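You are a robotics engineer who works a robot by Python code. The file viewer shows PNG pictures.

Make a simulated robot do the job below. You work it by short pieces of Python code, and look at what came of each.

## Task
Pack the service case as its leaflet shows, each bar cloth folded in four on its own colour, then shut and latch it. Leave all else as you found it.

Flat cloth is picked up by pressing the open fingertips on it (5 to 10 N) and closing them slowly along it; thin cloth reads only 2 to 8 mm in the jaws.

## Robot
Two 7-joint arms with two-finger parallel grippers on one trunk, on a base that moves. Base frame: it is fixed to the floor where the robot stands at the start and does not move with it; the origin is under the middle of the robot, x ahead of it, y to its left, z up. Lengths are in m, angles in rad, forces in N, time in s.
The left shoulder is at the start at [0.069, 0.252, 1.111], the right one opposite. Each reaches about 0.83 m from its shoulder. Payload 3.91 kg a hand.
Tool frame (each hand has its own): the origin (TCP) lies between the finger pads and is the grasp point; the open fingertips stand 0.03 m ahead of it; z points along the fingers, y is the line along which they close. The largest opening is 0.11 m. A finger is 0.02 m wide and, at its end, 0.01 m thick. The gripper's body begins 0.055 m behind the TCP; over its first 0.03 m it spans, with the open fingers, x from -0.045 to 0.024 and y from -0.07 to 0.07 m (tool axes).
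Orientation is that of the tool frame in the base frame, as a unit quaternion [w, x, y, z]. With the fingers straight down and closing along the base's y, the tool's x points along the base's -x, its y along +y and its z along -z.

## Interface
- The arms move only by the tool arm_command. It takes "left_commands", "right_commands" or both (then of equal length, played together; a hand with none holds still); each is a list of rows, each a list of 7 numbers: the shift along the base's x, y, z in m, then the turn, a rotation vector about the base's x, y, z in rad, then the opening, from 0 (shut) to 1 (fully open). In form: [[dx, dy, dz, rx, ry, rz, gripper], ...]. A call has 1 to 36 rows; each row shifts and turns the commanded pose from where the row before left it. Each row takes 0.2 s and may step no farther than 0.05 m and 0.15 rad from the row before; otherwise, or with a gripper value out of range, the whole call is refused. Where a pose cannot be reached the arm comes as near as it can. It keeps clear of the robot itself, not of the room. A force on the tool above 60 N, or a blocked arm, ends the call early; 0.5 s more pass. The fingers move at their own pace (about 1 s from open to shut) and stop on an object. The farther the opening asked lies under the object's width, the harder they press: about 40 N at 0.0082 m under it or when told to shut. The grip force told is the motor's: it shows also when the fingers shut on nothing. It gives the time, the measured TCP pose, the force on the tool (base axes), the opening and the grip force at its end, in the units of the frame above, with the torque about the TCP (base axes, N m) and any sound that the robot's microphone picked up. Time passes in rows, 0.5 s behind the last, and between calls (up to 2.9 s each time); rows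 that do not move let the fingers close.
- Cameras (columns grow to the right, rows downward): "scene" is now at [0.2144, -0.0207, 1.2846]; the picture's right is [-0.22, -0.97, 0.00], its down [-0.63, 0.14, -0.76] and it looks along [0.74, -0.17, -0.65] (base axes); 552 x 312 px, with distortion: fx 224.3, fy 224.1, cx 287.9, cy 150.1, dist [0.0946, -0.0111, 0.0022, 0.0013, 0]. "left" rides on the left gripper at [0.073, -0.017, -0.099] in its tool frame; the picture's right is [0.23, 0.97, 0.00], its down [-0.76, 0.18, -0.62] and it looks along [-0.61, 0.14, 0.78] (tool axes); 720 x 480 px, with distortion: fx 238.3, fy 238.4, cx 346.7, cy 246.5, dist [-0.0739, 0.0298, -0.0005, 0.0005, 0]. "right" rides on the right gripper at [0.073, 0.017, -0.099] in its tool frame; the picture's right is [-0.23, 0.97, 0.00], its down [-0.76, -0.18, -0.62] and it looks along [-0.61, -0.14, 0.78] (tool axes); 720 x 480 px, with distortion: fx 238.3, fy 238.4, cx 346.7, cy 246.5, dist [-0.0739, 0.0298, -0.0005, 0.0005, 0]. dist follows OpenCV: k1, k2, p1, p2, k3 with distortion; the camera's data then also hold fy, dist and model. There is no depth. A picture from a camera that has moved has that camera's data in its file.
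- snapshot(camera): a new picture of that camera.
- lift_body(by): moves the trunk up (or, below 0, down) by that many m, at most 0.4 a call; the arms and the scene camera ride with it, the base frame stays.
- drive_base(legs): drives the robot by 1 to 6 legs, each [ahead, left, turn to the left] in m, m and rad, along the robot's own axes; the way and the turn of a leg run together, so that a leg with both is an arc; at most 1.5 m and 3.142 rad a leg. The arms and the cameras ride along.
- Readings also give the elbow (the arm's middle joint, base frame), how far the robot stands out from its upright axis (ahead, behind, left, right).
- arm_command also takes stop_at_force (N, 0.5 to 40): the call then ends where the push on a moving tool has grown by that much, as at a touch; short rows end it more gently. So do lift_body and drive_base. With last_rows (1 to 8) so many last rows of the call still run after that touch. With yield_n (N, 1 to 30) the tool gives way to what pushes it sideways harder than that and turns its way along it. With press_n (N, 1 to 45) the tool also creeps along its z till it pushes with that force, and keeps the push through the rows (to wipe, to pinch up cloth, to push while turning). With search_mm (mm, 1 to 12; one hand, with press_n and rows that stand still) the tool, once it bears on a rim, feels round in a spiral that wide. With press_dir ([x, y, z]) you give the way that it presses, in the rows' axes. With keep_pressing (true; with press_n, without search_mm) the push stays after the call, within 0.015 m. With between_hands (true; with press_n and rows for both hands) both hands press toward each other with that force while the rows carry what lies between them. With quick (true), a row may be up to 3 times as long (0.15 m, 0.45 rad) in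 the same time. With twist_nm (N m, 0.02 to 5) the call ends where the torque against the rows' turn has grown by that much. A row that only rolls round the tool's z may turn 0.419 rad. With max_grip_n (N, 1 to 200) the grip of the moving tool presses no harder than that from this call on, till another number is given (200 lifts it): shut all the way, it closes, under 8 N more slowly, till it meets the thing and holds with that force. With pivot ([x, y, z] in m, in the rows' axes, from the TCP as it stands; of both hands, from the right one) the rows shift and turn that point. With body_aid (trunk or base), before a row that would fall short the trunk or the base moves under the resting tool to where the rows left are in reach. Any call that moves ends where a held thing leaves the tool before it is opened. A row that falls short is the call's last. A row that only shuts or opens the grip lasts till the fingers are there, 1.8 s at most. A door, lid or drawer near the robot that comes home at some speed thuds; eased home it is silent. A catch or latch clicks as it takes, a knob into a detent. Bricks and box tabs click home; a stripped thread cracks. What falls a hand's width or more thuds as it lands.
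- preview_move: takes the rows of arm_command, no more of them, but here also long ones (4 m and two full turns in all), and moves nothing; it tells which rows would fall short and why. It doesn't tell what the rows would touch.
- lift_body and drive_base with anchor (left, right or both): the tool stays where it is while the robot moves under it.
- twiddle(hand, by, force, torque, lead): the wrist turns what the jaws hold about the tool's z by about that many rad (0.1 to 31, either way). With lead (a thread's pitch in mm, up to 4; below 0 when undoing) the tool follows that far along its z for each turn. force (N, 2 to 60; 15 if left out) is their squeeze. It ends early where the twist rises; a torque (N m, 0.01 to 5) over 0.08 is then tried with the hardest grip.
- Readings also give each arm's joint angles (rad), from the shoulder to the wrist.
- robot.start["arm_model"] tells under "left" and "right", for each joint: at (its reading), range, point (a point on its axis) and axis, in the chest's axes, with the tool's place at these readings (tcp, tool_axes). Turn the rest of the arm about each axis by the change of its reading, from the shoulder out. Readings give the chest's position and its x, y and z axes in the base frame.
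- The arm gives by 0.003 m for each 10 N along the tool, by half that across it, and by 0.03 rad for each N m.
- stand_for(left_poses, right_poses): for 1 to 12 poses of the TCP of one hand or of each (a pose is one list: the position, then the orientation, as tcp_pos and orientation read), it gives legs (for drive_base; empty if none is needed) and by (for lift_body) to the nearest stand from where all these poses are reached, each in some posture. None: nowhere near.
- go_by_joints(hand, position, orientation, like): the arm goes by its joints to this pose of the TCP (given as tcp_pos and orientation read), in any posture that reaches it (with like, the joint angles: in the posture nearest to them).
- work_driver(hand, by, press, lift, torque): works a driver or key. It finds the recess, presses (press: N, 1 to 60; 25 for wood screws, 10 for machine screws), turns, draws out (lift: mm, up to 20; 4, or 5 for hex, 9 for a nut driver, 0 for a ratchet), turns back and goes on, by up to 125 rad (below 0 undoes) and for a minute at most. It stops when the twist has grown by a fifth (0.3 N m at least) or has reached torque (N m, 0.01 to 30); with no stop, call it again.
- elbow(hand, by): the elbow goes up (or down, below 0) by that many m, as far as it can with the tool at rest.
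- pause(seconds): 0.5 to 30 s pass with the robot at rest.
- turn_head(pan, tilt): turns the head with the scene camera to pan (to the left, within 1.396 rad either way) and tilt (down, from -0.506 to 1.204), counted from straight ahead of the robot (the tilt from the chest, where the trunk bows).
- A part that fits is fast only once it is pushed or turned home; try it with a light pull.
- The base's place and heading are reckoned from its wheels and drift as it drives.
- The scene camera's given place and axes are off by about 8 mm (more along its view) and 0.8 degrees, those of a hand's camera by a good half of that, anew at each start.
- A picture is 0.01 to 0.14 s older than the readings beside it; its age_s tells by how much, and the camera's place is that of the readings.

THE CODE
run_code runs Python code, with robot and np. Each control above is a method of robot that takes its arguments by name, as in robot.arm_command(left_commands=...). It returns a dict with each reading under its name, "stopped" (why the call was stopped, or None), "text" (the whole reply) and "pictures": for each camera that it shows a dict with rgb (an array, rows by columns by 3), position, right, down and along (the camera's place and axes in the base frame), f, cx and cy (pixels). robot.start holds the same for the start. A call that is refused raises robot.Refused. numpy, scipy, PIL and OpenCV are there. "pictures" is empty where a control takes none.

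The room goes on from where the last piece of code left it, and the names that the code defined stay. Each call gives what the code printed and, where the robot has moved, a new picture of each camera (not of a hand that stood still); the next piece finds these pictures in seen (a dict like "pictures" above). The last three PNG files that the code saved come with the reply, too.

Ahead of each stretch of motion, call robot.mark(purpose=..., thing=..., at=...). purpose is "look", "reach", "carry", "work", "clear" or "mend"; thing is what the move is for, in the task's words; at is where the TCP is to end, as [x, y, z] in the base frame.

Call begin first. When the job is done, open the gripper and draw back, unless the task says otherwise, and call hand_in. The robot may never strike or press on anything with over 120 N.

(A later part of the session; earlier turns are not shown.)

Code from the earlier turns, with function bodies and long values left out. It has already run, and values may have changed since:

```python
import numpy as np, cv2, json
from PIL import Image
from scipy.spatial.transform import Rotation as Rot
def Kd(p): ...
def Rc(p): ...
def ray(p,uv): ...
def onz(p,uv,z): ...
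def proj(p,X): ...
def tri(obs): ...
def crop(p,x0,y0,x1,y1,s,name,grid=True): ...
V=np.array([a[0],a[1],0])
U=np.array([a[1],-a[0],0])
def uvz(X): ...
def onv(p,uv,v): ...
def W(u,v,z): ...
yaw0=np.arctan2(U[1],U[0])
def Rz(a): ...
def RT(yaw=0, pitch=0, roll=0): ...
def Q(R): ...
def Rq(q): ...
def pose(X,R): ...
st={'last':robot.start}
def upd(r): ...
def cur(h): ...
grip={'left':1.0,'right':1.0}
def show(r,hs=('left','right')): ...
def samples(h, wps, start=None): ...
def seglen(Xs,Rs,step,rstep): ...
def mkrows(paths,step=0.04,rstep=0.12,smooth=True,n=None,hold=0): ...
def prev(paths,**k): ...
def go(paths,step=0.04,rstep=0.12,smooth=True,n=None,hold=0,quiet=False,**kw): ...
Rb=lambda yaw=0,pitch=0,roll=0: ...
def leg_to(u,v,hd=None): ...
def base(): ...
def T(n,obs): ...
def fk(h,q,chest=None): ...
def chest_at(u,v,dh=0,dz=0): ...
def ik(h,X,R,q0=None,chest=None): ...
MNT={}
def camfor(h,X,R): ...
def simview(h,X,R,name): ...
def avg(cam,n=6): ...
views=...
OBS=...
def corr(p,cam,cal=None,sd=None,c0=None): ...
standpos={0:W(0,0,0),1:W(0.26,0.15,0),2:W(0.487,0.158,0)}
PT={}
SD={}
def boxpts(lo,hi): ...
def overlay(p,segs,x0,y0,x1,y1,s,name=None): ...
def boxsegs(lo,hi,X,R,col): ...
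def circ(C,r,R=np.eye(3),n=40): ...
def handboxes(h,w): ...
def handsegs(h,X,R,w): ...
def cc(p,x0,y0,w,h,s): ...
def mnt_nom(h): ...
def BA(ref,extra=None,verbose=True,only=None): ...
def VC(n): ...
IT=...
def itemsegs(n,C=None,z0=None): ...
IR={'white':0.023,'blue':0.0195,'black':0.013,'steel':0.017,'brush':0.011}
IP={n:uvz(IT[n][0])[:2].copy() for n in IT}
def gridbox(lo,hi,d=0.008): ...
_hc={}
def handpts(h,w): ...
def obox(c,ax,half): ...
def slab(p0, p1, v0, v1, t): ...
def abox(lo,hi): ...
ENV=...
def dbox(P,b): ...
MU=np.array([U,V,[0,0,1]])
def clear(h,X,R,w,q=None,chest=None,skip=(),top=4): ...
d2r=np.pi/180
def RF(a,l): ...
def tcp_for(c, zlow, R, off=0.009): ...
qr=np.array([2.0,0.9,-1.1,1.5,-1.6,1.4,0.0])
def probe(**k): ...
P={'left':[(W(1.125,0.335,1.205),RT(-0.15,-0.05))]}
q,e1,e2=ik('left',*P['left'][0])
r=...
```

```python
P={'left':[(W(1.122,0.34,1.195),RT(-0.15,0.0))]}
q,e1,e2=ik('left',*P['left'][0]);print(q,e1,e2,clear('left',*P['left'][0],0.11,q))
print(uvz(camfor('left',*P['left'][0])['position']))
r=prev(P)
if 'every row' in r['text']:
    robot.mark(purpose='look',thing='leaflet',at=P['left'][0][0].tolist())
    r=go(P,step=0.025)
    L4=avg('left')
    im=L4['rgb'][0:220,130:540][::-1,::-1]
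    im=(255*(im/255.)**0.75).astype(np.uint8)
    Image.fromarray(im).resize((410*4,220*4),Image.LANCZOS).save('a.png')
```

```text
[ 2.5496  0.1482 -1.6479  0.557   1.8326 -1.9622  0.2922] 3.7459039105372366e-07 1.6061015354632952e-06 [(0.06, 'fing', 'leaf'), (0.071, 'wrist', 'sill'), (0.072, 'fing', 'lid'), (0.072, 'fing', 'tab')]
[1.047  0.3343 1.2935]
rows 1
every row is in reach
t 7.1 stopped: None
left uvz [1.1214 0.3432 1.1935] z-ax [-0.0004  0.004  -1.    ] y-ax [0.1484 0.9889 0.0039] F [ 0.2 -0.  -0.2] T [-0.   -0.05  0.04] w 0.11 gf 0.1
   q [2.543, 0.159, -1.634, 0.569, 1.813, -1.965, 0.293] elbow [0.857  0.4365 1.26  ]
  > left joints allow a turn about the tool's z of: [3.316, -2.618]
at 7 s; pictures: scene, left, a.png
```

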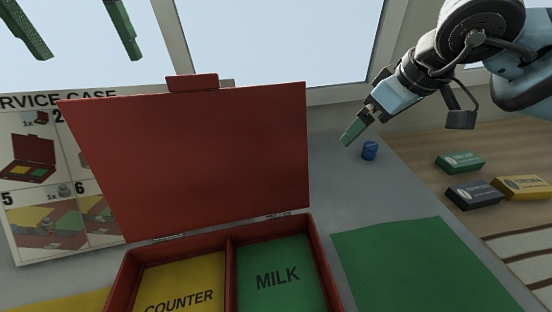

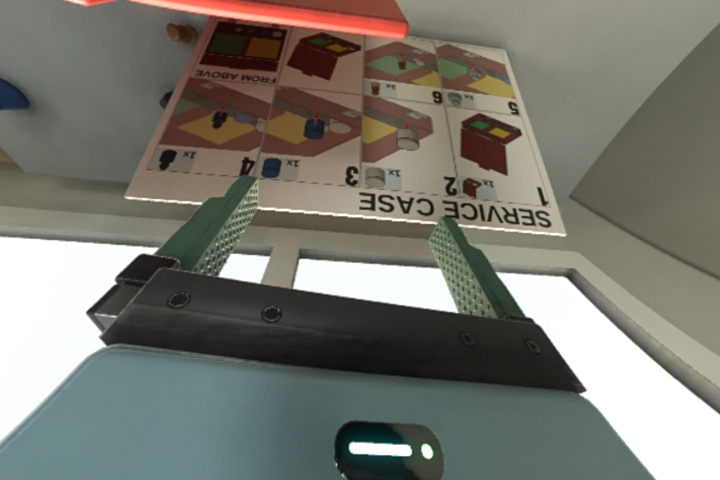

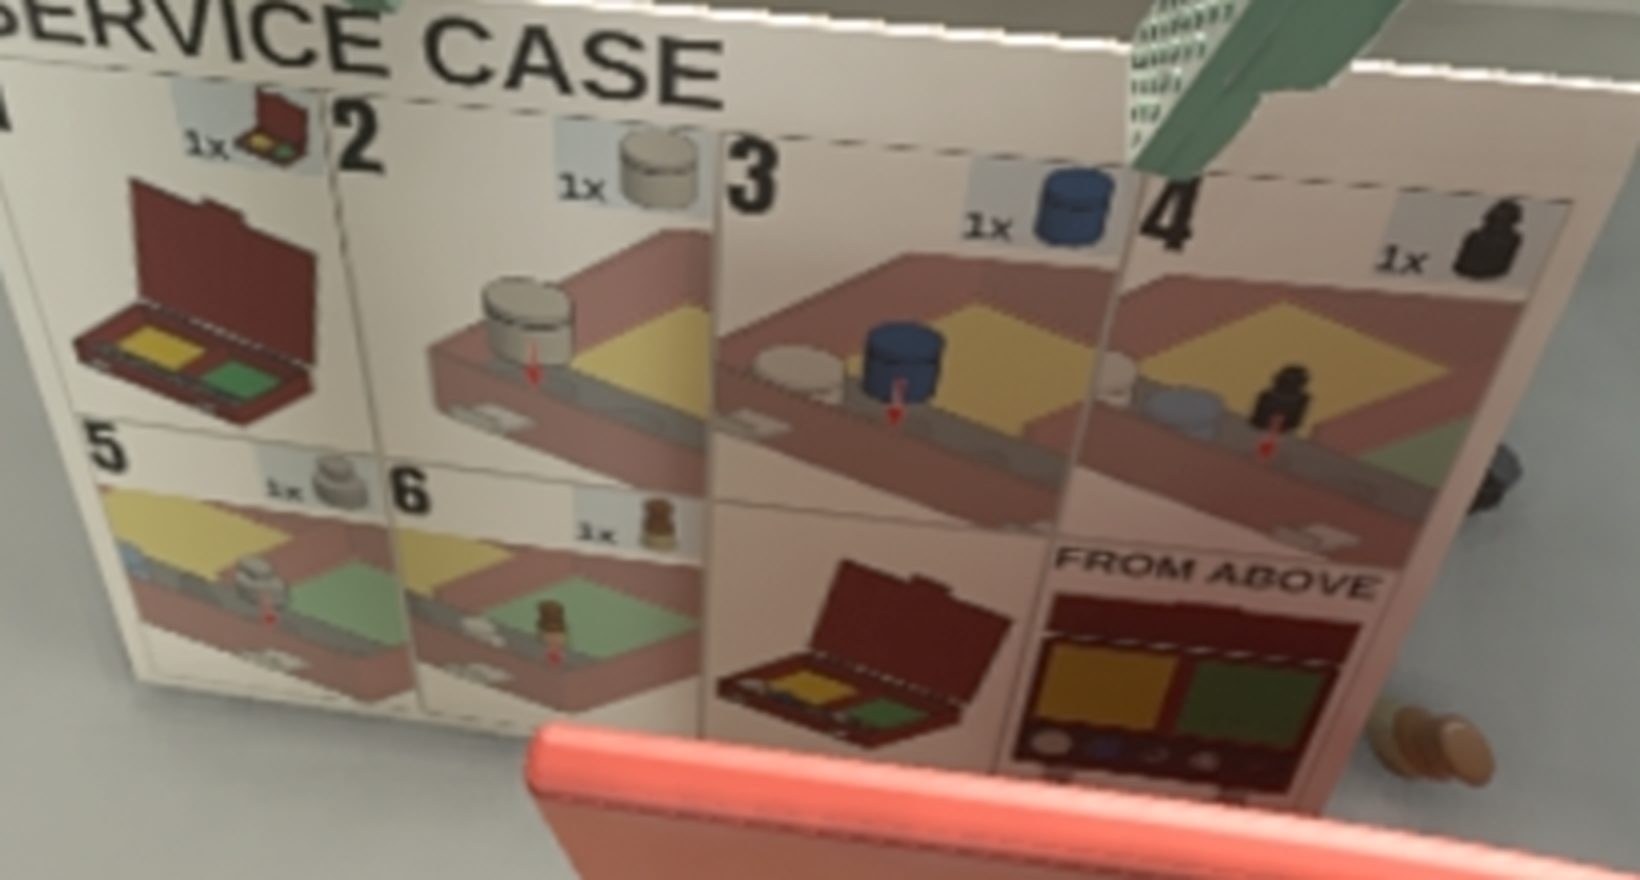

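```python
views['L4']=(L4,'left',2)
T('frame BR',[(VC('S0'),(389.5,57)),(VC('S1'),(344,72)),(VC('R3'),(164.5,256.5)),(VC('R2'),(112,300))])
T('brush top',[(VC('L4'),(173,32.5)),(VC('R3'),(498,119.8))])
plan={'white':(50,30,'h1',125),'blue':(10,30,'h2',115),'black':(70,35,'h3',100),'steel':(20,45,'h4',100),'brush':(120,45,'h5',120)}
for stand in[(0.44,0.02,0.2),(0.43,0.02,0.3)]:
  ch=chest_at(*stand);print(stand)
  for n,(a,l,hn,a2) in plan.items():
    sk=list(plan)[:list(plan).index(n)+1]
    R=RF(a,l);X=tcp_for(IP[n],0.864,R,0.011);q,e1,e2=ik('right',X,R,qr,ch)
    print(n,uvz(X),q.round(2),round(e1,3),clear('right',X,R,0.026 if n in('black','brush') else 2*IR[n]+0.014,q,ch,skip=sk))
    R=RF(a2,l);X=tcp_for(uvz(PT[hn]),0.871,R,0.011);q,e1,e2=ik('right',X,R,qr,ch)
    print('   ',hn,q.round(2),round(e1,3),uvz(fk('right',q,ch)[2][3]),clear('right',X,R,0.022 if n in('black','brush') else 2*IR[n]+0.002,q,ch,skip=(n,)))
```

```text
frame BR [ 0.8711 -0.1535  1.0915] [8.3, 30.4, 335.9, 158.5]
brush top [1.0329 0.1065 0.8827] [0.6, 0.7]
(0.44, 0.02, 0.2)
white [1.1822 0.0474 0.895 ] [ 1.86  0.32 -1.28  0.95 -1.82  1.11 -0.08] 0.0 [(0.016, 'fing', 'black'), (0.018, 'cam', 'sill'), (0.023, 'fing', 'table'), (0.024, 'fing', 'steel')]
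    h1 [ 1.8  -0.18 -1.41  1.43 -1.66  1.25 -0.43] 0.0 [ 0.8448 -0.0645  1.0263] [(0.004, 'fing', 'cL'), (0.005, 'fing', 'cF'), (0.005, 'fing', 'foam'), (0.03, 'fing', 'table')]
blue [ 1.1216 -0.2035  0.895 ] [ 1.7   0.98 -1.21  1.68 -2.11  1.23  0.72] 0.0 [(0.023, 'fing', 'table'), (0.084, 'body', 'table'), (0.089, 'cam', 'sill'), (0.106, 'cam', 'wall')]
    h2 [ 1.79  0.03 -1.43  1.77 -1.78  1.23 -0.11] 0.0 [ 0.868  -0.1294  1.0193] [(0.004, 'fing', 'cF'), (0.005, 'fing', 'foam'), (0.03, 'fing', 'table'), (0.041, 'body', 'cF')]
black [1.1103 0.0482 0.8943] [ 1.76  0.5  -1.23  1.32 -1.71  1.09 -0.3 ] 0.0 [(0.023, 'fing', 'table'), (0.045, 'body', 'lid'), (0.045, 'wrist', 'lid'), (0.047, 'fore', 'lid')]
    h3 [ 1.69  0.24 -1.4   2.11 -2.02  1.22  0.26] 0.0 [ 0.8696 -0.2027  0.9913] [(0.005, 'fing', 'foam'), (0.011, 'fing', 'cF'), (0.013, 'fing', 'div'), (0.03, 'fing', 'table')]
steel [ 1.2167 -0.0295  0.8923] [ 1.72  0.51 -1.21  1.24 -2.36  0.97  0.63] 0.0 [(0.017, 'fing', 'wall'), (0.02, 'cam', 'sill'), (0.023, 'fing', 'table'), (0.034, 'fing', 'sill')]
    h4 [ 1.54  0.51 -1.33  2.32 -2.07  1.07  0.17] 0.0 [ 0.8444 -0.296   0.9602] [(0.002, 'fing', 'cF'), (0.005, 'fing', 'foam'), (0.012, 'body', 'cR'), (0.025, 'body', 'cF')]
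brush [1.0421 0.0925 0.8923] [ 1.69  0.29 -1.04  1.01 -1.35  1.48 -1.3 ] 0.0 [(0.017, 'body', 'lid'), (0.021, 'fing', 'leaf'), (0.023, 'fing', 'table'), (0.031, 'fing', 'prop')]
    h5 [ 1.56  0.69 -1.29  2.28 -1.59  1.05 -0.46] 0.0 [ 0.8331 -0.3516  0.9814] [(-0.001, 'fing', 'cR'), (0.005, 'fing', 'foam'), (0.012, 'fing', 'cF'), (0.02, 'body', 'cR')]
(0.43, 0.02, 0.3)
white [1.1822 0.0474 0.895 ] [ 1.84  0.49 -1.27  1.08 -1.83  1.11 -0.03] 0.0 [(0.016, 'fing', 'black'), (0.018, 'cam', 'sill'), (0.023, 'fing', 'table'), (0.024, 'fing', 'steel')]
    h1 [ 1.8  -0.05 -1.4   1.52 -1.68  1.25 -0.37] 0.0 [ 0.862  -0.062   1.0243] [(0.004, 'fing', 'cL'), (0.005, 'fing', 'cF'), (0.005, 'fing', 'foam'), (0.03, 'fing', 'table')]
blue [ 1.1216 -0.2035  0.895 ] [ 1.68  1.14 -1.21  1.73 -2.08  1.19  0.74] 0.0 [(0.023, 'fing', 'table'), (0.084, 'body', 'table'), (0.089, 'cam', 'sill'), (0.106, 'cam', 'wall')]
    h2 [ 1.78  0.15 -1.41  1.85 -1.8   1.23 -0.06] 0.0 [ 0.8824 -0.1253  1.0176] [(0.004, 'fing', 'cF'), (0.005, 'fing', 'foam'), (0.03, 'fing', 'table'), (0.041, 'body', 'cF')]
black [1.1103 0.0482 0.8943] [ 1.74  0.66 -1.21  1.41 -1.71  1.08 -0.27] 0.0 [(0.023, 'fing', 'table'), (0.045, 'body', 'lid'), (0.045, 'wrist', 'lid'), (0.047, 'fore', 'lid')]
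    h3 [ 1.67  0.36 -1.37  2.17 -2.04  1.23  0.3 ] 0.0 [ 0.882  -0.1979  0.9901] [(0.005, 'fing', 'foam'), (0.011, 'fing', 'cF'), (0.013, 'fing', 'div'), (0.03, 'fing', 'table')]
steel [ 1.2167 -0.0295  0.8923] [ 1.68  0.66 -1.17  1.33 -2.36  0.98  0.67] 0.0 [(0.017, 'fing', 'wall'), (0.02, 'cam', 'sill'), (0.023, 'fing', 'table'), (0.034, 'fing', 'sill')]
    h4 [ 1.51  0.63 -1.3   2.38 -2.1   1.06  0.21] 0.0 [ 0.8557 -0.2941  0.9642] [(0.002, 'fing', 'cF'), (0.005, 'fing', 'foam'), (0.012, 'body', 'cR'), (0.025, 'body', 'cF')]
brush [1.0421 0.0925 0.8923] [ 1.66  0.45 -1.02  1.13 -1.32  1.46 -1.25] 0.0 [(0.017, 'body', 'lid'), (0.021, 'fing', 'leaf'), (0.023, 'fing', 'table'), (0.031, 'fing', 'prop')]
    h5 [ 1.54  0.83 -1.27  2.34 -1.59  1.01 -0.43] 0.0 [ 0.8434 -0.3528  0.9928] [(-0.001, 'fing', 'cR'), (0.005, 'fing', 'foam'), (0.012, 'fing', 'cF'), (0.02, 'body', 'cR')]
at 7 s; pictures: none, as the robot has not moved
```

```python
T('frame BR',[(VC('S0'),(389.5,57)),(VC('S1'),(344,72)),(VC('R3'),(164.5,256.5))])
def check(paths,skip=(),step=0.04,rstep=0.12,smooth=True,chest=None,verbose=False):
    rows=mkrows(paths,step,rstep,smooth)
    for h,rs in rows.items():
        X,R=cur(h);q=np.array(st['last'][h+'_joint angles']);worst=[];emax=0
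        for i,r in enumerate(rs):
            X=X+r[:3];R=Rot.from_rotvec(r[3:6]).as_matrix()@R
            q,e1,e2=ik(h,X,R,q,chest);emax=max(emax,e1)
            c=clear(h,X,R,0.11*r[6],q,chest,skip,2);worst+=[(*x,i) for x in c]
            if verbose: print(i,uvz(X),q.round(2),c)
        seenk=set();o=[]
        for w in sorted(worst):
            if w[1:3] not in seenk: seenk.add(w[1:3]);o.append(w)
        print(h,len(rs),'rows; ik err',round(emax,3),'q',q.round(2),o[:5])
def predrive(X,R,stand):
    (bu,bv),h=base();Z=Rz(h-stand[2])
    return Z@(X-W(stand[0],stand[1],0))+W(bu,bv,0),Z@R
SB=(0.44,0.02,0.2)
XL,RL=predrive(W(0.79,0.50,1.02),RT(-75*d2r,0.35),SB)
XR,RR=predrive(W(1.05,-0.10,1.03),RF(50,30),SB)
print(uvz(XL),uvz(XR))
P={'left':[(W(1.06,0.48,1.2),RT(-0.7,0.1)),(XL,RL)],'right':[(XR,RR)]}
check(P);r=prev(P)
```

```text
frame BR [ 1.2999 -0.3049  0.9397] [0.6, 0.5, 1.5]
[0.9275 0.5575 1.02  ] [ 1.0605 -0.0827  1.03  ]
left 25 rows; ik err 0.0 q [ 2.27  1.39 -1.52  1.86  1.97 -1.6  -0.99] [(0.037, 'fing', 'lid', 4), (0.061, 'fing', 'leaf', 0), (0.127, 'body', 'leaf', 24)]
right 25 rows; ik err 0.0 q [ 1.88  0.93 -1.06  1.82 -1.69  1.43  0.18] [(0.05, 'cam', 'lid', 14), (0.057, 'fing', 'lid', 3), (0.071, 'body', 'lid', 24)]
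rows 25
every row is in reach
at 7 s; pictures: scene
```

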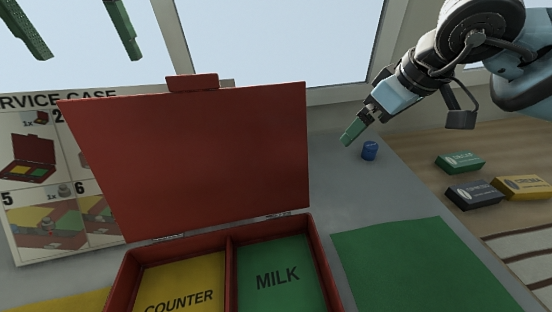

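```python
ENV['wall']=abox((1.29,-1.5,0),(1.4,1.2,2));ENV['sill']=abox((1.275,-0.35,0.93),(1.4,0.9,2))
robot.mark(purpose='reach',thing='white tub',at=W(1.05,-0.10,1.03).tolist())
r=go(P,rstep=0.14)
if not r['stopped']:
    l=leg_to(SB[0],SB[1],yaw0+SB[2]);print(l)
    r=upd(robot.drive_base(legs=[l]));show(r);print(base(),r['stands out'])
```

```text
t 12.0 stopped: None
left uvz [0.9259 0.5539 1.019 ] z-ax [ 0.0176 -0.347  -0.9377] y-ax [ 0.9986  0.0528 -0.0008] F [ 0.4 -0.5 -0.5] T [ 0.04 -0.03  0.01] w 0.11 gf 0.1
   q [2.217, 1.388, -1.475, 1.871, 1.969, -1.599, -0.984] elbow [0.6467 0.7366 1.1272]
right uvz [ 1.0607 -0.0825  1.0304] z-ax [ 0.3975  0.3116 -0.8631] y-ax [ 0.62   -0.7846  0.0023] F [-0.4 -0.4  0.2] T [ 0.02 -0.02 -0.01] w 0.1101 gf 0.0
   q [1.857, 0.922, -1.028, 1.827, -1.709, 1.438, 0.182] elbow [ 0.7804 -0.3379  1.0809]
  > left joints allow a turn about the tool's z of: [1.92, -4.014]
  > right joints allow a turn about the tool's z of: [2.793, -3.142]
[-0.06097195835414739, -0.13338974188305214, 0.20413245429393578]
t 14.1 stopped: None
left uvz [0.7955 0.4953 1.0197] z-ax [ 0.0865 -0.3346 -0.9384] y-ax [ 0.9673  0.2535 -0.0013] F [ 0.7 -0.9 -0.6] T [ 0.    0.   -0.01] w 0.11 gf 0.2
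   q [2.218, 1.386, -1.475, 1.868, 1.969, -1.6, -0.984] elbow [0.4847 0.6141 1.1272]
right uvz [ 1.0524 -0.1022  1.0311] z-ax [ 0.3262  0.3848 -0.8634] y-ax [ 0.7647 -0.6443  0.0017] F [-0.5  0.3  0.1] T [-0.02 -0.01  0.01] w 0.1101 gf 0.1
   q [1.857, 0.922, -1.028, 1.827, -1.709, 1.438, 0.178] elbow [ 0.8258 -0.4098  1.0811]
(array([0.4449, 0.0242]), np.float64(0.19786754570606424)) [0.63, 0.299, 0.639, 0.58]
at 14 s; pictures: scene, right, left
```

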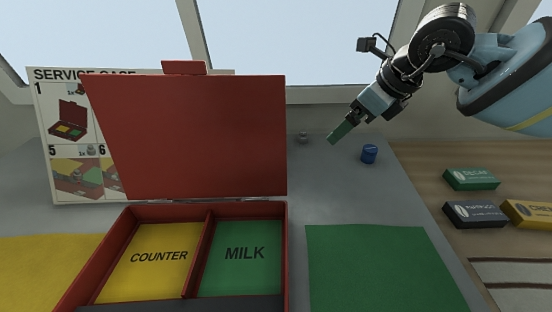

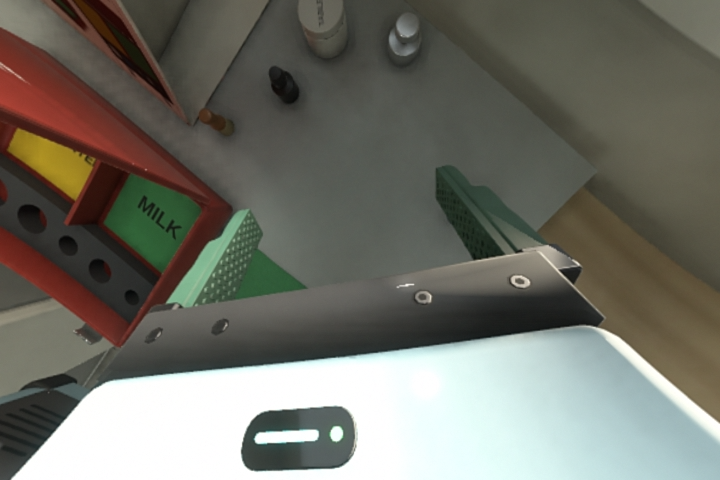

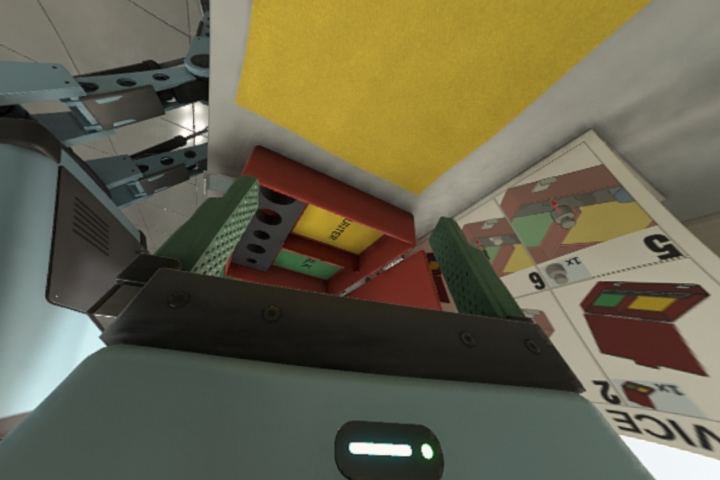

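```python
S5,L5,R5=avg('scene'),avg('left'),avg('right')
standpos[3]=W(0.445,0.024,0);SD[3]=np.zeros(3)
views.update({'S5':(S5,'scene',3),'L5':(L5,'left',3),'R5':(R5,'right',3)})
OBS['brush']={'L4':(173,32.5),'R3':(498,119.8)};PT['brush']=W(1.0329,0.1065,0.8827)
def montage(items,name,half=12,s=10,cols=6,gam=0.7):
    tiles=[]
    for v,n in items:
        p=VC(v);uv=proj(p,PT[n])[0];x,y=np.round(uv).astype(int)
        im=cv2.copyMakeBorder(p['rgb'],50,50,50,50,cv2.BORDER_CONSTANT)
        t=im[y+50-half:y+50+half+1,x+50-half:x+50+half+1].astype(float)
        t=(255*(t/max(t.max(),1))**gam).astype(np.uint8)
        t=cv2.resize(t,None,fx=s,fy=s,interpolation=cv2.INTER_CUBIC).copy()
        c=((uv-[x,y]+half+.5)*s).astype(int)
        cv2.drawMarker(t,(int(c[0]),int(c[1])),(0,255,255),cv2.MARKER_CROSS,s*2,1)
        cv2.putText(t,f'{v} {n} {uv[0]:.1f},{uv[1]:.1f}',(3,14),0,0.5,(255,0,255),1);tiles.append(t)
    while len(tiles)%cols: tiles.append(np.zeros_like(tiles[0]))
    Image.fromarray(np.vstack([np.hstack(tiles[i:i+cols]) for i in range(0,len(tiles),cols)])).save(name)
montage([('S5',n) for n in('gFL','gFR','lidTR','lidTL','lidBR','lidBL','ybBL','gbBR','leafTL','leafBL','blue','steel')]+[('R5',n) for n in('black','steel','brush','h3','h4','h5')]+[('L5',n) for n in('yNR','yFR','leafBL','h3','h4','h5')],'a.png')
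```

```text
at 14 s; pictures: a.png
```

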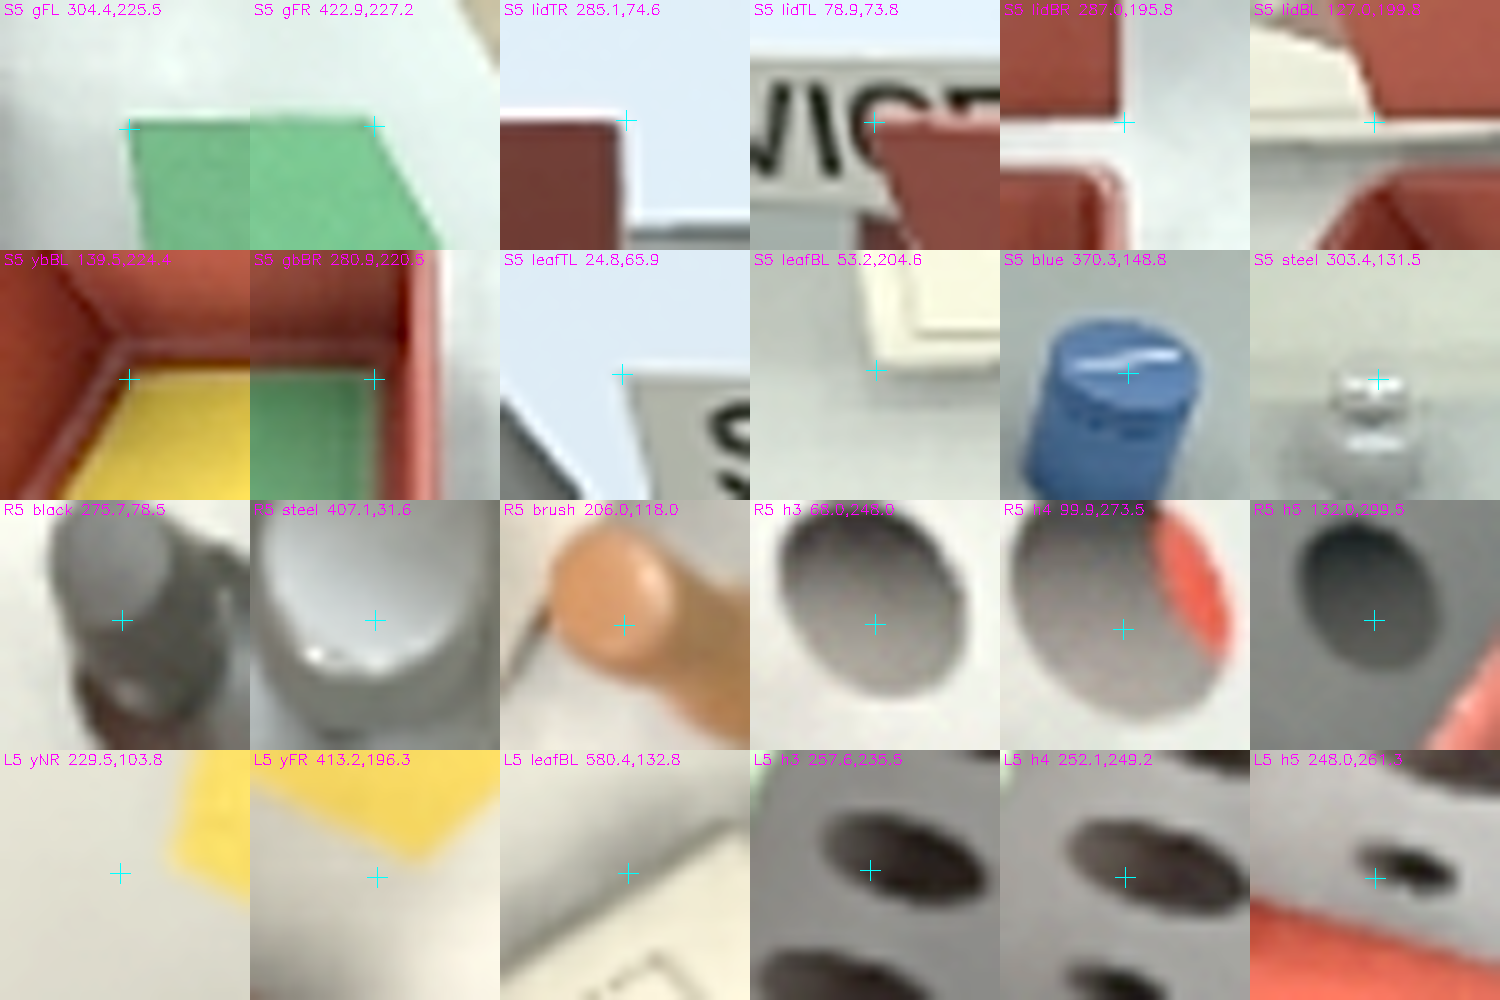

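```python
def addobs(v,d):
    for n,uv in d.items(): OBS.setdefault(n,{})[v]=uv
addobs('S5',dict(gFL=(304.3,224.6),gFR=(422.7,226.4),lidTR=(284.6,74.6),lidTL=(77.9,73.4),lidBR=(286.6,195.2),lidBL=(127.2,199.6),ybBL=(139.7,223.3),gbBR=(280.4,219.5),leafTL=(24.6,65.8),leafBL=(52.8,204.7),blue=(370.1,147.7),steel=(302.9,131.3)))
addobs('R5',dict(black=(275.3,73.7),steel=(406.8,25.2),brush=(204.8,114.8),h3=(67.8,239.9),h4=(99.7,270.5),h5=(131.7,297.1)))
addobs('L5',dict(yNR=(233.8,102.3),yFR=(417.3,195.2),h3=(261.1,234.5),h4=(255.4,248.2),h5=(251.2,260.4)))
BA(3)
IT['white']=(PT['white'],[(0.023,0),(0.023,0.044)]);IT['blue']=(PT['blue'],[(0.0195,0),(0.0195,0.043)])
for n in IT: IT[n]=(PT[n],IT[n][1]);IP[n]=uvz(PT[n])[:2]
overlay(VC('R5'),sum([itemsegs(n) for n in IT if n!='blue'],[]),180,0,440,150,6,'a.png');
```

```text
S0 rms 0.34 []
L0 rms 0.12 []
S1 rms 0.38 []
L1 rms 0.34 [('ybBL', [-1.2, 0.8])]
R1 rms 0.35 []
L2 rms 0.32 []
R2 rms 0.36 [('lidBR', [1.1, -0.8])]
S3 rms 0.34 []
L3 rms 0.33 []
R3 rms 0.26 []
L4 rms 0.08 []
S5 rms 0.24 []
L5 rms 0.1 []
R5 rms 1.43 [('h3', [-0.1, 4.9])]
right tips [-0.3 -0.2  0.  -0.4 -0.2  0.3  0.3  0.5] [-0.0002  0.0009 -0.0005]
left tips [ 0.2  0.4 -0.1 -0.1  0.2 -0.4 -0.1 -0.1] [-0.0002  0.0009 -0.0005]
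{'scene': array([ 0.0047,  0.0062, -0.0036,  0.0162, -0.0005,  0.0116]), 'left': array([-0.0015,  0.0002,  0.0007, -0.0043, -0.0054, -0.    ]), 'right': array([ 0.0025,  0.0031,  0.0033, -0.0143,  0.0073,  0.0033])} {0: array([-0.0061,  0.0054, -0.0037]), 1: array([-0.0011,  0.0029, -0.0006]), 2: array([0.0015, 0.    , 0.0027]), 3: array([0., 0., 0.])}
gNL [0.6782 0.01   0.8407]
gNR [ 0.6705 -0.239   0.8409]
gFL [0.9296 0.0013 0.8409]
gFR [ 0.9222 -0.2484  0.841 ]
yNR [0.6843 0.4115 0.8408]
yFR [0.9352 0.4025 0.8409]
yFL [0.9422 0.6516 0.8407]
h1 [0.7558 0.3294 0.8647]
h2 [0.7546 0.2658 0.8649]
h3 [0.7543 0.2057 0.8646]
h4 [0.7525 0.1472 0.8645]
h5 [0.752  0.086  0.8648]
foamBL [0.7978 0.3656 0.8648]
foamBR [0.7917 0.048  0.8647]
ybBL [0.9469 0.3543 0.8473]
ybFL [0.806  0.3563 0.8474]
ybFR [0.8035 0.2173 0.8475]
gbFR [0.8003 0.0569 0.8475]
gbBR [0.9392 0.0528 0.8475]
lidBL [0.9676 0.3658 0.904 ]
lidBR [0.962  0.0381 0.9022]
lidTR [1.029  0.0366 1.1395]
lidTL [1.0342 0.3656 1.1391]
tabL [1.0384 0.2363 1.1604]
leafTL [1.1665 0.5676 1.1034]
leafTR [1.1566 0.1464 1.1046]
leafBL [1.0139 0.5685 0.8452]
blue [ 1.1358 -0.1984  0.8837]
white [1.1922 0.0588 0.8846]
black [1.1179 0.0634 0.8832]
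steel [ 1.2357 -0.0205  0.8786]
brush [1.0351 0.1081 0.8825]
at 14 s; pictures: a.png
```

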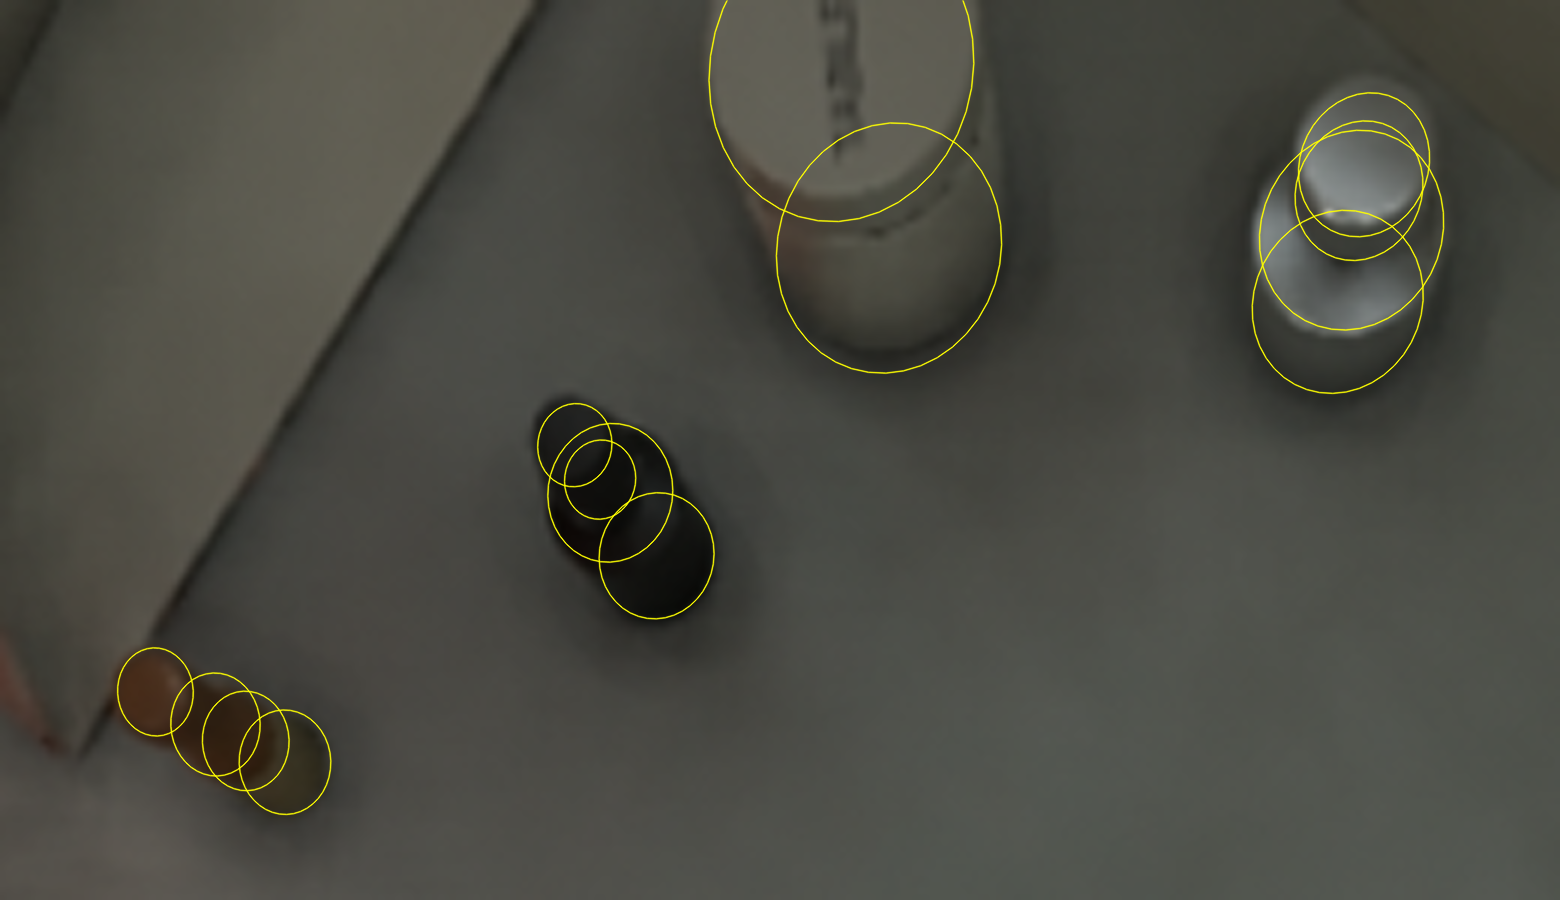

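```python
OBS['h3']['R5']=(67.8,244.9);OBS['white']['R5']=(319.3,7.5)
BA(3,only=['white','black','steel','brush','blue','h1','h2','h3','h4','h5'])
for n in IT: IT[n]=(PT[n],IT[n][1]);IP[n]=uvz(PT[n])[:2]
for k in('lid','tab','cF','cB','cR','cL','foam','div','leaf','prop'): ENV[k]=(ENV[k][0]+[0.003,0.002,0],*ENV[k][1:])
ZT=0.840
Rg=RF(45,30);Xg=tcp_for(IP['white'],0.866,Rg,0.010)
P={'right':[(Xg-0.045*Rg[:,2],Rg,0.6)]}
check(P);r=prev(P)
if 'every row' in r['text']:
    robot.mark(purpose='reach',thing='white tub',at=Xg.tolist())
    r=go(P,step=0.035)
    R6=avg('right',3);views['R6']=(R6,'right',3)
    overlay(VC('R6'),sum([itemsegs(n) for n in('white','black','steel')],[]),200,40,560,280,4,'a.png')
```

```text
L1 rms 0.34 [('ybBL', [-1.2, 0.8])]
R2 rms 0.36 [('lidBR', [1.1, -0.8])]
{'scene': array([ 0.0047,  0.0062, -0.0036,  0.0162, -0.0007,  0.0116]), 'left': array([-0.0016,  0.0002,  0.0007, -0.0044, -0.0053, -0.0001]), 'right': array([ 0.0025,  0.003 ,  0.0033, -0.0146,  0.0074,  0.0036])} {0: array([-0.0061,  0.0051, -0.0035]), 1: array([-0.0012,  0.0027, -0.0002]), 2: array([ 0.0013, -0.0001,  0.003 ]), 3: array([0., 0., 0.])}
white [1.1959 0.0616 0.8826]
black [1.118  0.0634 0.8831]
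steel [ 1.2358 -0.0205  0.8785]
brush [1.0352 0.1082 0.8825]
blue [ 1.1362 -0.1984  0.8835]
h1 [0.7557 0.3293 0.8647]
h2 [0.7545 0.2658 0.8649]
h3 [0.7542 0.2056 0.8647]
h4 [0.7524 0.1473 0.8646]
h5 [0.752  0.086  0.8648]
right 6 rows; ik err 0.0 q [ 1.85  0.39 -1.18  1.13 -1.94  1.23  0.1 ] [(0.025, 'fing', 'black', 5), (0.029, 'fing', 'white', 5), (0.042, 'wrist', 'lid', 4), (0.053, 'body', 'lid', 2), (0.061, 'fing', 'lid', 2)]
rows 6
every row is in reach
t 15.8 stopped: None
right uvz [1.1735 0.0349 0.9357] z-ax [ 0.3488  0.3542 -0.8677] y-ax [ 0.7077 -0.7065 -0.0039] F [0.7 0.4 0.4] T [0.03 0.   0.  ] w 0.0666 gf 0.0
   q [1.85, 0.379, -1.164, 1.114, -1.939, 1.241, 0.075] elbow [ 0.8894 -0.2424  1.0514]
  > right joints allow a turn about the tool's z of: [3.316, -3.142]
at 16 s; pictures: scene, right, a.png
```

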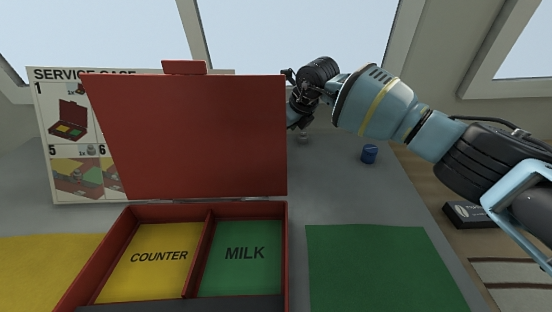

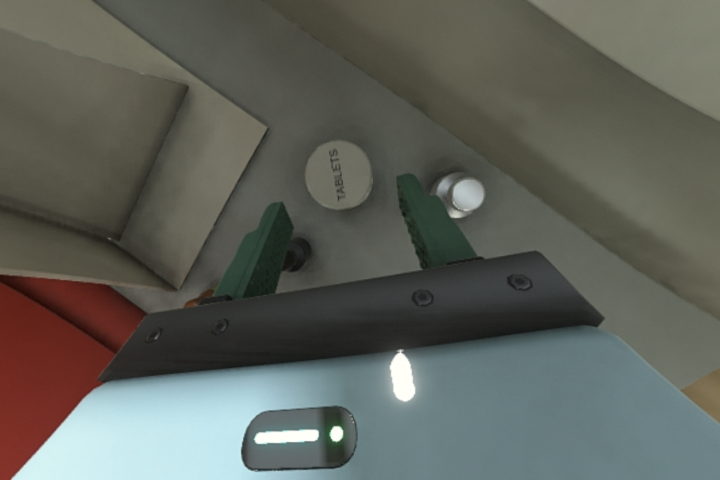

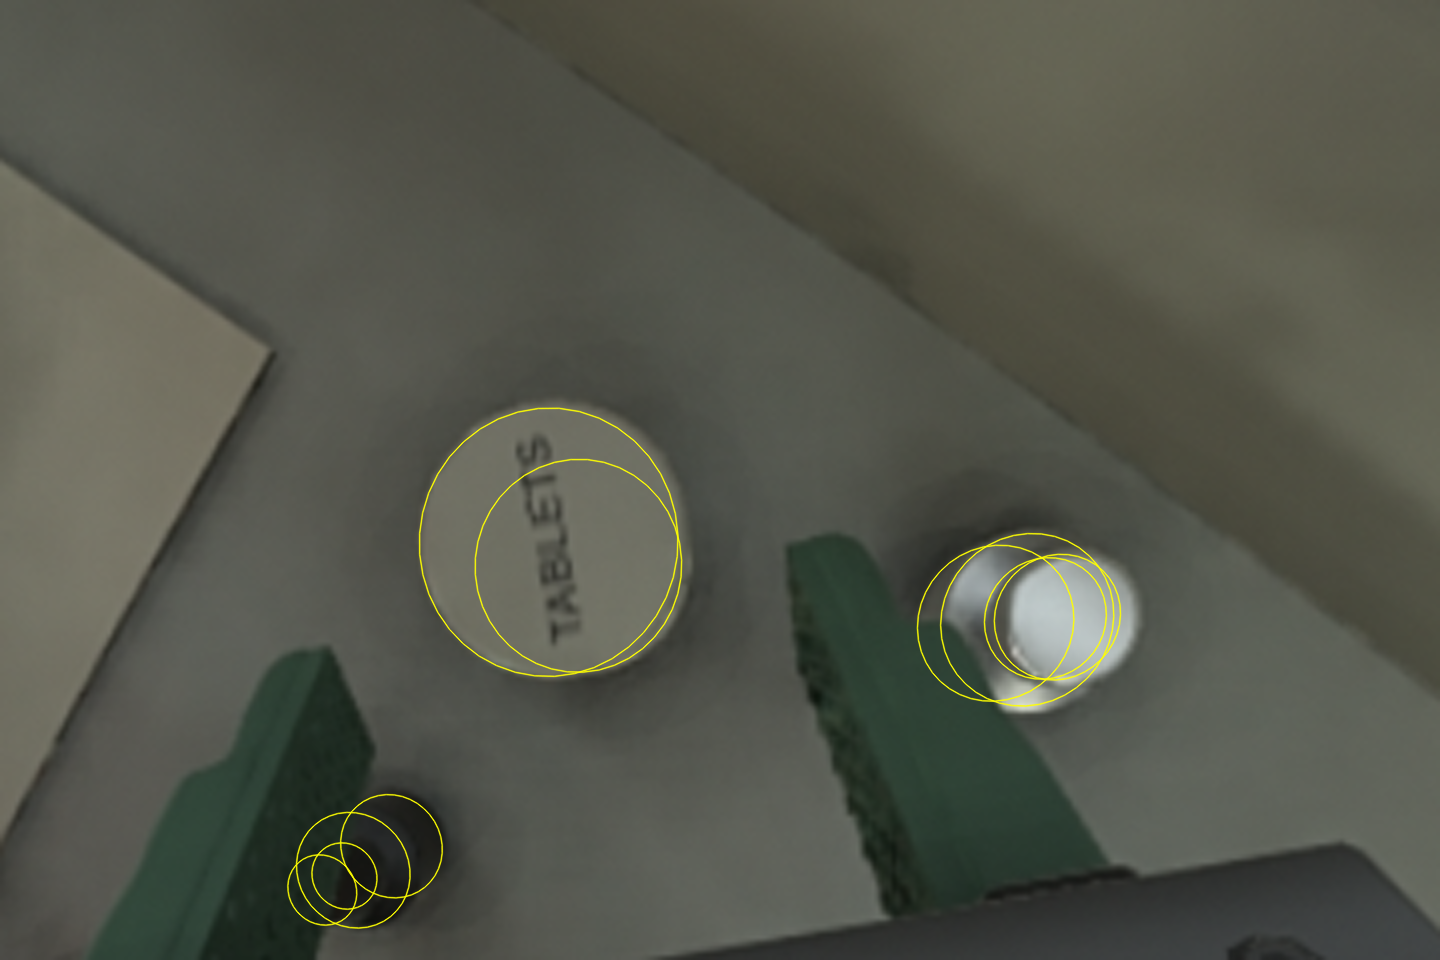

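```python
addobs('R6',dict(white=(337.0,173.8),steel=(468.3,194)))
BA(3,only=['white','black','steel'])
for n in IT: IT[n]=(PT[n],IT[n][1]);IP[n]=uvz(PT[n])[:2]
Xg=tcp_for(IP['white'],0.866,Rg,0.010)
robot.mark(purpose='reach',thing='white tub',at=Xg.tolist())
r=go({'right':[(Xg,Rg,0.58)]},step=0.018)
def shut(h,g=0.0,n=1,**kw):
    r=upd(robot.arm_command(**{h+'_commands':[[0,0,0,0,0,0,g]]*n},**kw));grip[h]=g;show(r,[h]);return r
print(uvz(Xg))
if np.linalg.norm(cur('right')[0]-Xg)<0.004:
    r=shut('right',0.0,max_grip_n=25)
    R7=avg('right',3)
```

```text
S0 rms 0.35 [('steel', [0.1, -1.3])]
L1 rms 0.35 [('ybBL', [-1.2, 0.8])]
R2 rms 0.4 [('lidBR', [1.2, -0.7])]
{'scene': array([ 0.0044,  0.0064, -0.0032,  0.0167, -0.0001,  0.0116]), 'left': array([-0.0015,  0.0002,  0.0011, -0.0046, -0.0058, -0.0001]), 'right': array([ 0.0025,  0.0031,  0.0037, -0.0141,  0.0072,  0.0036])} {0: array([-0.006 ,  0.0051, -0.0038]), 1: array([-0.0011,  0.0025, -0.0005]), 2: array([ 0.0013, -0.0003,  0.0029]), 3: array([0., 0., 0.])}
white [1.1967 0.0622 0.8815]
black [1.1182 0.063  0.8832]
steel [ 1.2358 -0.0213  0.8791]
t 16.7 stopped: None
right uvz [1.1864 0.0565 0.8977] z-ax [ 0.3505  0.354  -0.8671] y-ax [ 0.7099 -0.7043 -0.0006] F [ 0.5  0.3 -0.1] T [-0.    0.01 -0.02] w 0.0645 gf 0.0
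   q [1.815, 0.29, -1.183, 0.967, -1.963, 1.152, 0.021] elbow [ 0.8866 -0.2148  1.0398]
  > right joints allow a turn about the tool's z of: [3.142, -2.967]
[1.1882 0.0537 0.897 ]
t 17.9 stopped: None
right uvz [1.1862 0.0564 0.8978] z-ax [ 0.3505  0.354  -0.8671] y-ax [ 0.7099 -0.7043 -0.0006] F [ 0.2 -0.3 -0.2] T [-0.01 -0.03 -0.01] w 0.0473 gf 22.2
   q [1.815, 0.291, -1.185, 0.969, -1.963, 1.152, 0.021] elbow [ 0.8866 -0.2148  1.0398]
  > right joints allow a turn about the tool's z of: [3.142, -2.967]
at 18 s; pictures: scene, right
```

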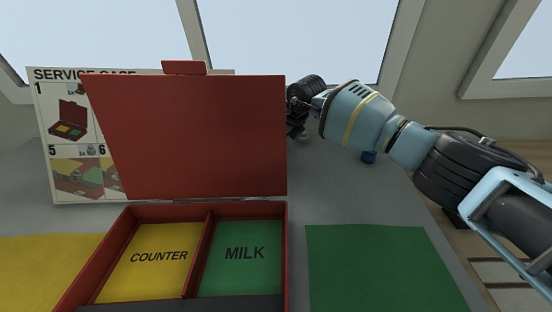

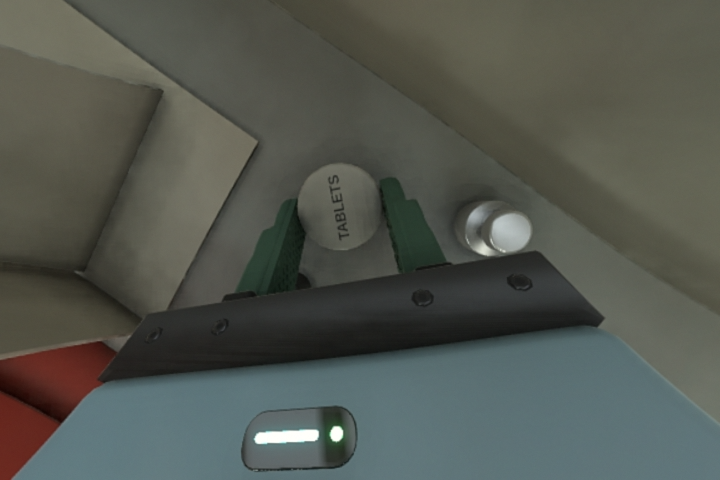

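```python
def tcp_from_cam(h,p):
    o,M=MNT[h];R=Rc(p)@M.T;return np.array(p['position'])-R@o,R
print(uvz(tcp_from_cam('right',R6)[0]),uvz(tcp_from_cam('right',R7)[0]))
views['R7']=(R7,'right',3)
IT['white']=(PT['white'],[(0.024,0.0415)]);IR['white']=0.024
overlay(VC('R7'),sum([itemsegs(n) for n in('white','steel')],[]),270,140,550,280,5,'a.png');
```

```text
[1.1735 0.0348 0.9359] [1.1863 0.0546 0.8953]
at 18 s; pictures: a.png
```

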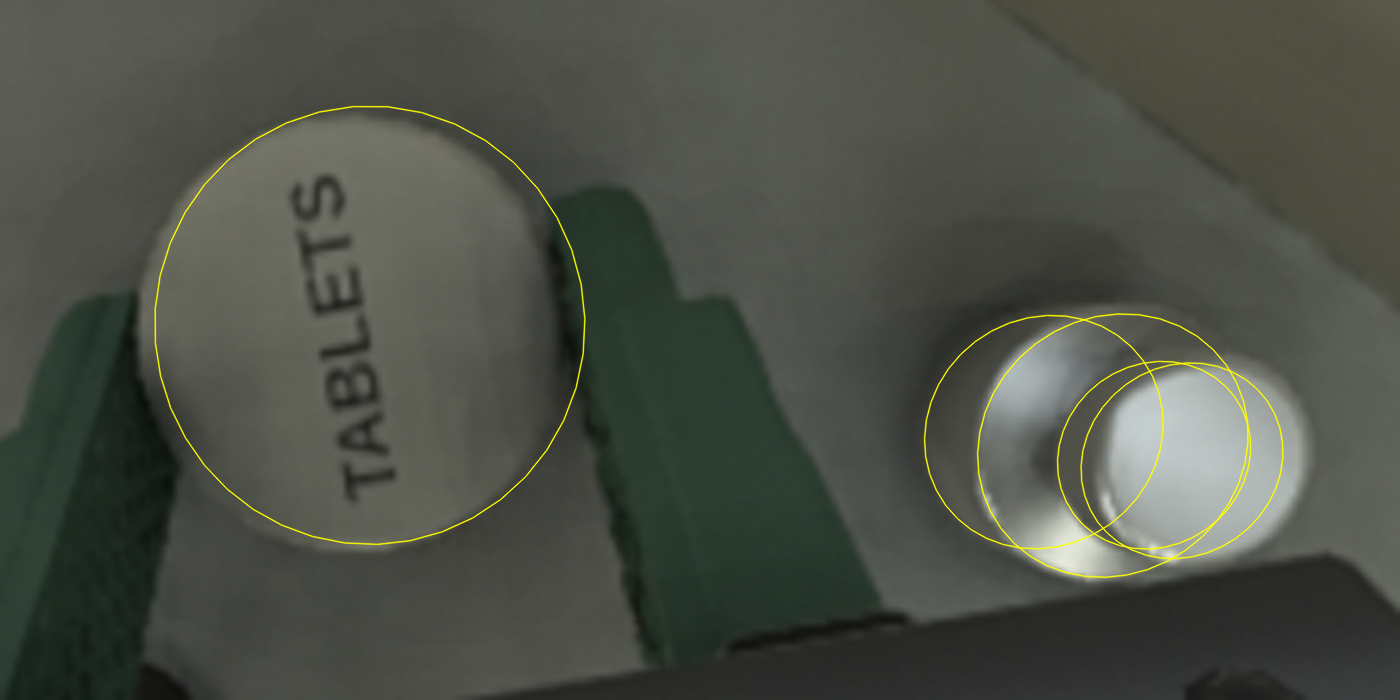

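```python
r=st['last'];print(r['pictures'].keys(),uvz(cur('right')[0]))
for p in [r['pictures'].get('right'),seen.get('right'),R7,robot.snapshot(camera='right')['pictures']['right']]:
    if p: X,R=tcp_from_cam('right',p);print(uvz(X),uvz(R[:,2]),p['age_s'])
print(uvz(fk('right',r['right_joint angles'])[0]))
print(r['text'])
```

```text
dict_keys([]) [1.1862 0.0564 0.8978]
[1.1863 0.0546 0.8953] [ 0.3537  0.3579 -0.8642] 0.031
[1.1863 0.0546 0.8953] [ 0.3537  0.3579 -0.8642] 0.031
[1.1863 0.0546 0.8953] [ 0.3537  0.3579 -0.8642] 0.031
[1.1862 0.0559 0.896 ]
time: 17.9
left_tcp_pos: [0.9129, 0.211, 1.0195]
left_orientation: [0.119, 0.721, 0.67, -0.129]
left_force: [0.0, 0.4, 0.5]
left_mean force: [-0.22, -0.05, 0.36]
left_wrist_torque: [0.02, 0.01, 0.01]
left_grip_width: 0.11
left_grasp_force: 0.1
left_joint angles: [2.218, 1.386, -1.475, 1.868, 1.969, -1.6, -0.983]
left_elbow: [0.6572, 0.4278, 1.1285]
right_tcp_pos: [1.1405, -0.3309, 0.8978]
right_orientation: [-0.059, 0.941, 0.22, 0.251]
right_force: [0.1, -0.4, -0.2]
right_mean force: [0.4, 0.06, 0.07]
right_wrist_torque: [-0.02, -0.03, -0.01]
right_grip_width: 0.0473
right_grasp_force: 22.2
right_joint angles: [1.815, 0.291, -1.185, 0.969, -1.963, 1.152, 0.021]
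right_elbow: [0.7692, -0.4904, 1.0398]
right joints allow a turn about the tool's z of: [3.142, -2.967]
trunk travel left (down, up): [-0.377, 0.138]
robot x, y, heading: [0.4287, -0.1215, -0.132]
stands out: [0.772, 0.299, 0.639, 0.4]
chest position: [0.4783, -0.1286, 1.1219]
chest axes: [[0.8687, -0.1132, -0.4822], [0.1292, 0.9916, 0.0], [0.4782, -0.0623, 0.876]]
head pan, tilt: [-0.225, 0.705]
at 18 s; pictures: none, as the robot has not moved
```

```python
est={}
def meas(h,r):
    X=[np.array(r[h+'_tcp_pos'])];R=[Rq(r[h+'_orientation'])]
    p=r['pictures'].get(h) if r.get('pictures') else None
    if p is None: p=robot.snapshot(camera=h)['pictures'][h]
    x,rr=tcp_from_cam(h,p);X.append(x);R.append(rr)
    return np.mean(X,axis=0),Rot.from_matrix(np.array(R)).mean().as_matrix()
def cur(h): return est[h]
def fuse(r,rows=None):
    st['last']=r
    for h in('left','right'):
        X,R=meas(h,r)
        if h in est and rows is not None and not r['stopped']:
            Xp,Rp=est[h]
            for w in rows.get(h,[]): Xp=Xp+w[:3];Rp=Rot.from_rotvec(w[3:6]).as_matrix()@Rp
            if np.linalg.norm(X-Xp)<0.004: X=Xp+0.5*(X-Xp)
            dr=Rot.from_matrix(R@Rp.T).as_rotvec()
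            if np.linalg.norm(dr)<0.015: R=Rot.from_rotvec(dr*0.6).as_matrix()@Rp
        est[h]=(X,R)
    return r
fuse(st['last'])
def upd(r): return fuse(r)
def run(rows,quiet=False,**kw):
    N=len(list(rows.values())[0])
    for i in range(0,N,36):
        part={h:[[float(x) for x in w] for w in v[i:i+36]] for h,v in rows.items()}
        r=robot.arm_command(**{h+'_commands':v for h,v in part.items()},**kw)
        fuse(r,None if any(k in kw for k in('press_n','yield_n','pivot')) else part)
        if r['stopped']: break
    for h,v in rows.items(): grip[h]=v[-1][6]
    if not quiet:
        show(r,list(rows))
        for h in rows:
            print('   est',h,uvz(est[h][0]), 'meanF',uvz(np.array(r[h+'_mean force'])).round(1) if h+'_mean force' in r else '')
    return r
def go(paths,step=0.04,rstep=0.12,smooth=True,n=None,hold=0,quiet=False,**kw):
    return run(mkrows(paths,step,rstep,smooth,n,hold),quiet,**kw)
def shut(h,g=0.0,n=1,**kw): return run({h:[[0,0,0,0,0,0,g]]*n},**kw)
def hv(h,n=3):
    p=avg(h,n);X,R=cur(h);q=camfor(h,X,R);q['rgb']=p['rgb'];return corr(q,h)
H=hv('right')
top=onz(H,(339.9,205.5),0.8815);X,R=cur('right')
held={'n':'white','base':R.T@(np.array([top[0],top[1],ZT])-X),'ax':R.T@np.array([0,0,1.]),'h':0.0415}
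print(uvz(top),held)
def upright(a):  # tool orientation that keeps the held part upright, at azimuth a
    Rg_=held['R'];z=uvz(Rg_[:,2]);return Rz(a*d2r-np.arctan2(z[1],z[0]))@Rg_
held['R']=R
def over(hn,zb,a,d=(0,0)):
    Rr=upright(a);return np.array([PT[hn][0],PT[hn][1],zb])+W(d[0],d[1],0)-Rr@held['base'],Rr
Xh,Rh=over('h1',0.885,125)
P={'right':[(X+W(-0.01,-0.02,0.045),R),(W(1.10,-0.065,0.975),upright(55)),(W(0.90,-0.06,0.985),upright(80)),(W(0.78,0.12,0.985),upright(105)),(Xh+W(0.002,-0.01,0.035),Rh),(Xh,Rh)]}
grip['right']=0.43;check(P,skip=('white',));grip['right']=0.0;r=prev(P)
```

```text
[1.1958 0.0644 0.8815] {'n': 'white', 'base': array([-0.017 ,  0.0005,  0.0555]), 'ax': array([ 0.5007, -0.0009, -0.8656]), 'h': 0.0415}
right 21 rows; ik err 0.0 q [ 1.82 -0.19 -1.33  1.45 -1.65  1.33 -0.4 ] [(0.02, 'fing', 'cF', 20), (0.022, 'fing', 'cL', 20), (0.035, 'fing', 'black', 0), (0.039, 'fing', 'steel', 0), (0.056, 'fing', 'cR', 12)]
rows 21
every row is in reach
at 18 s; pictures: scene
```

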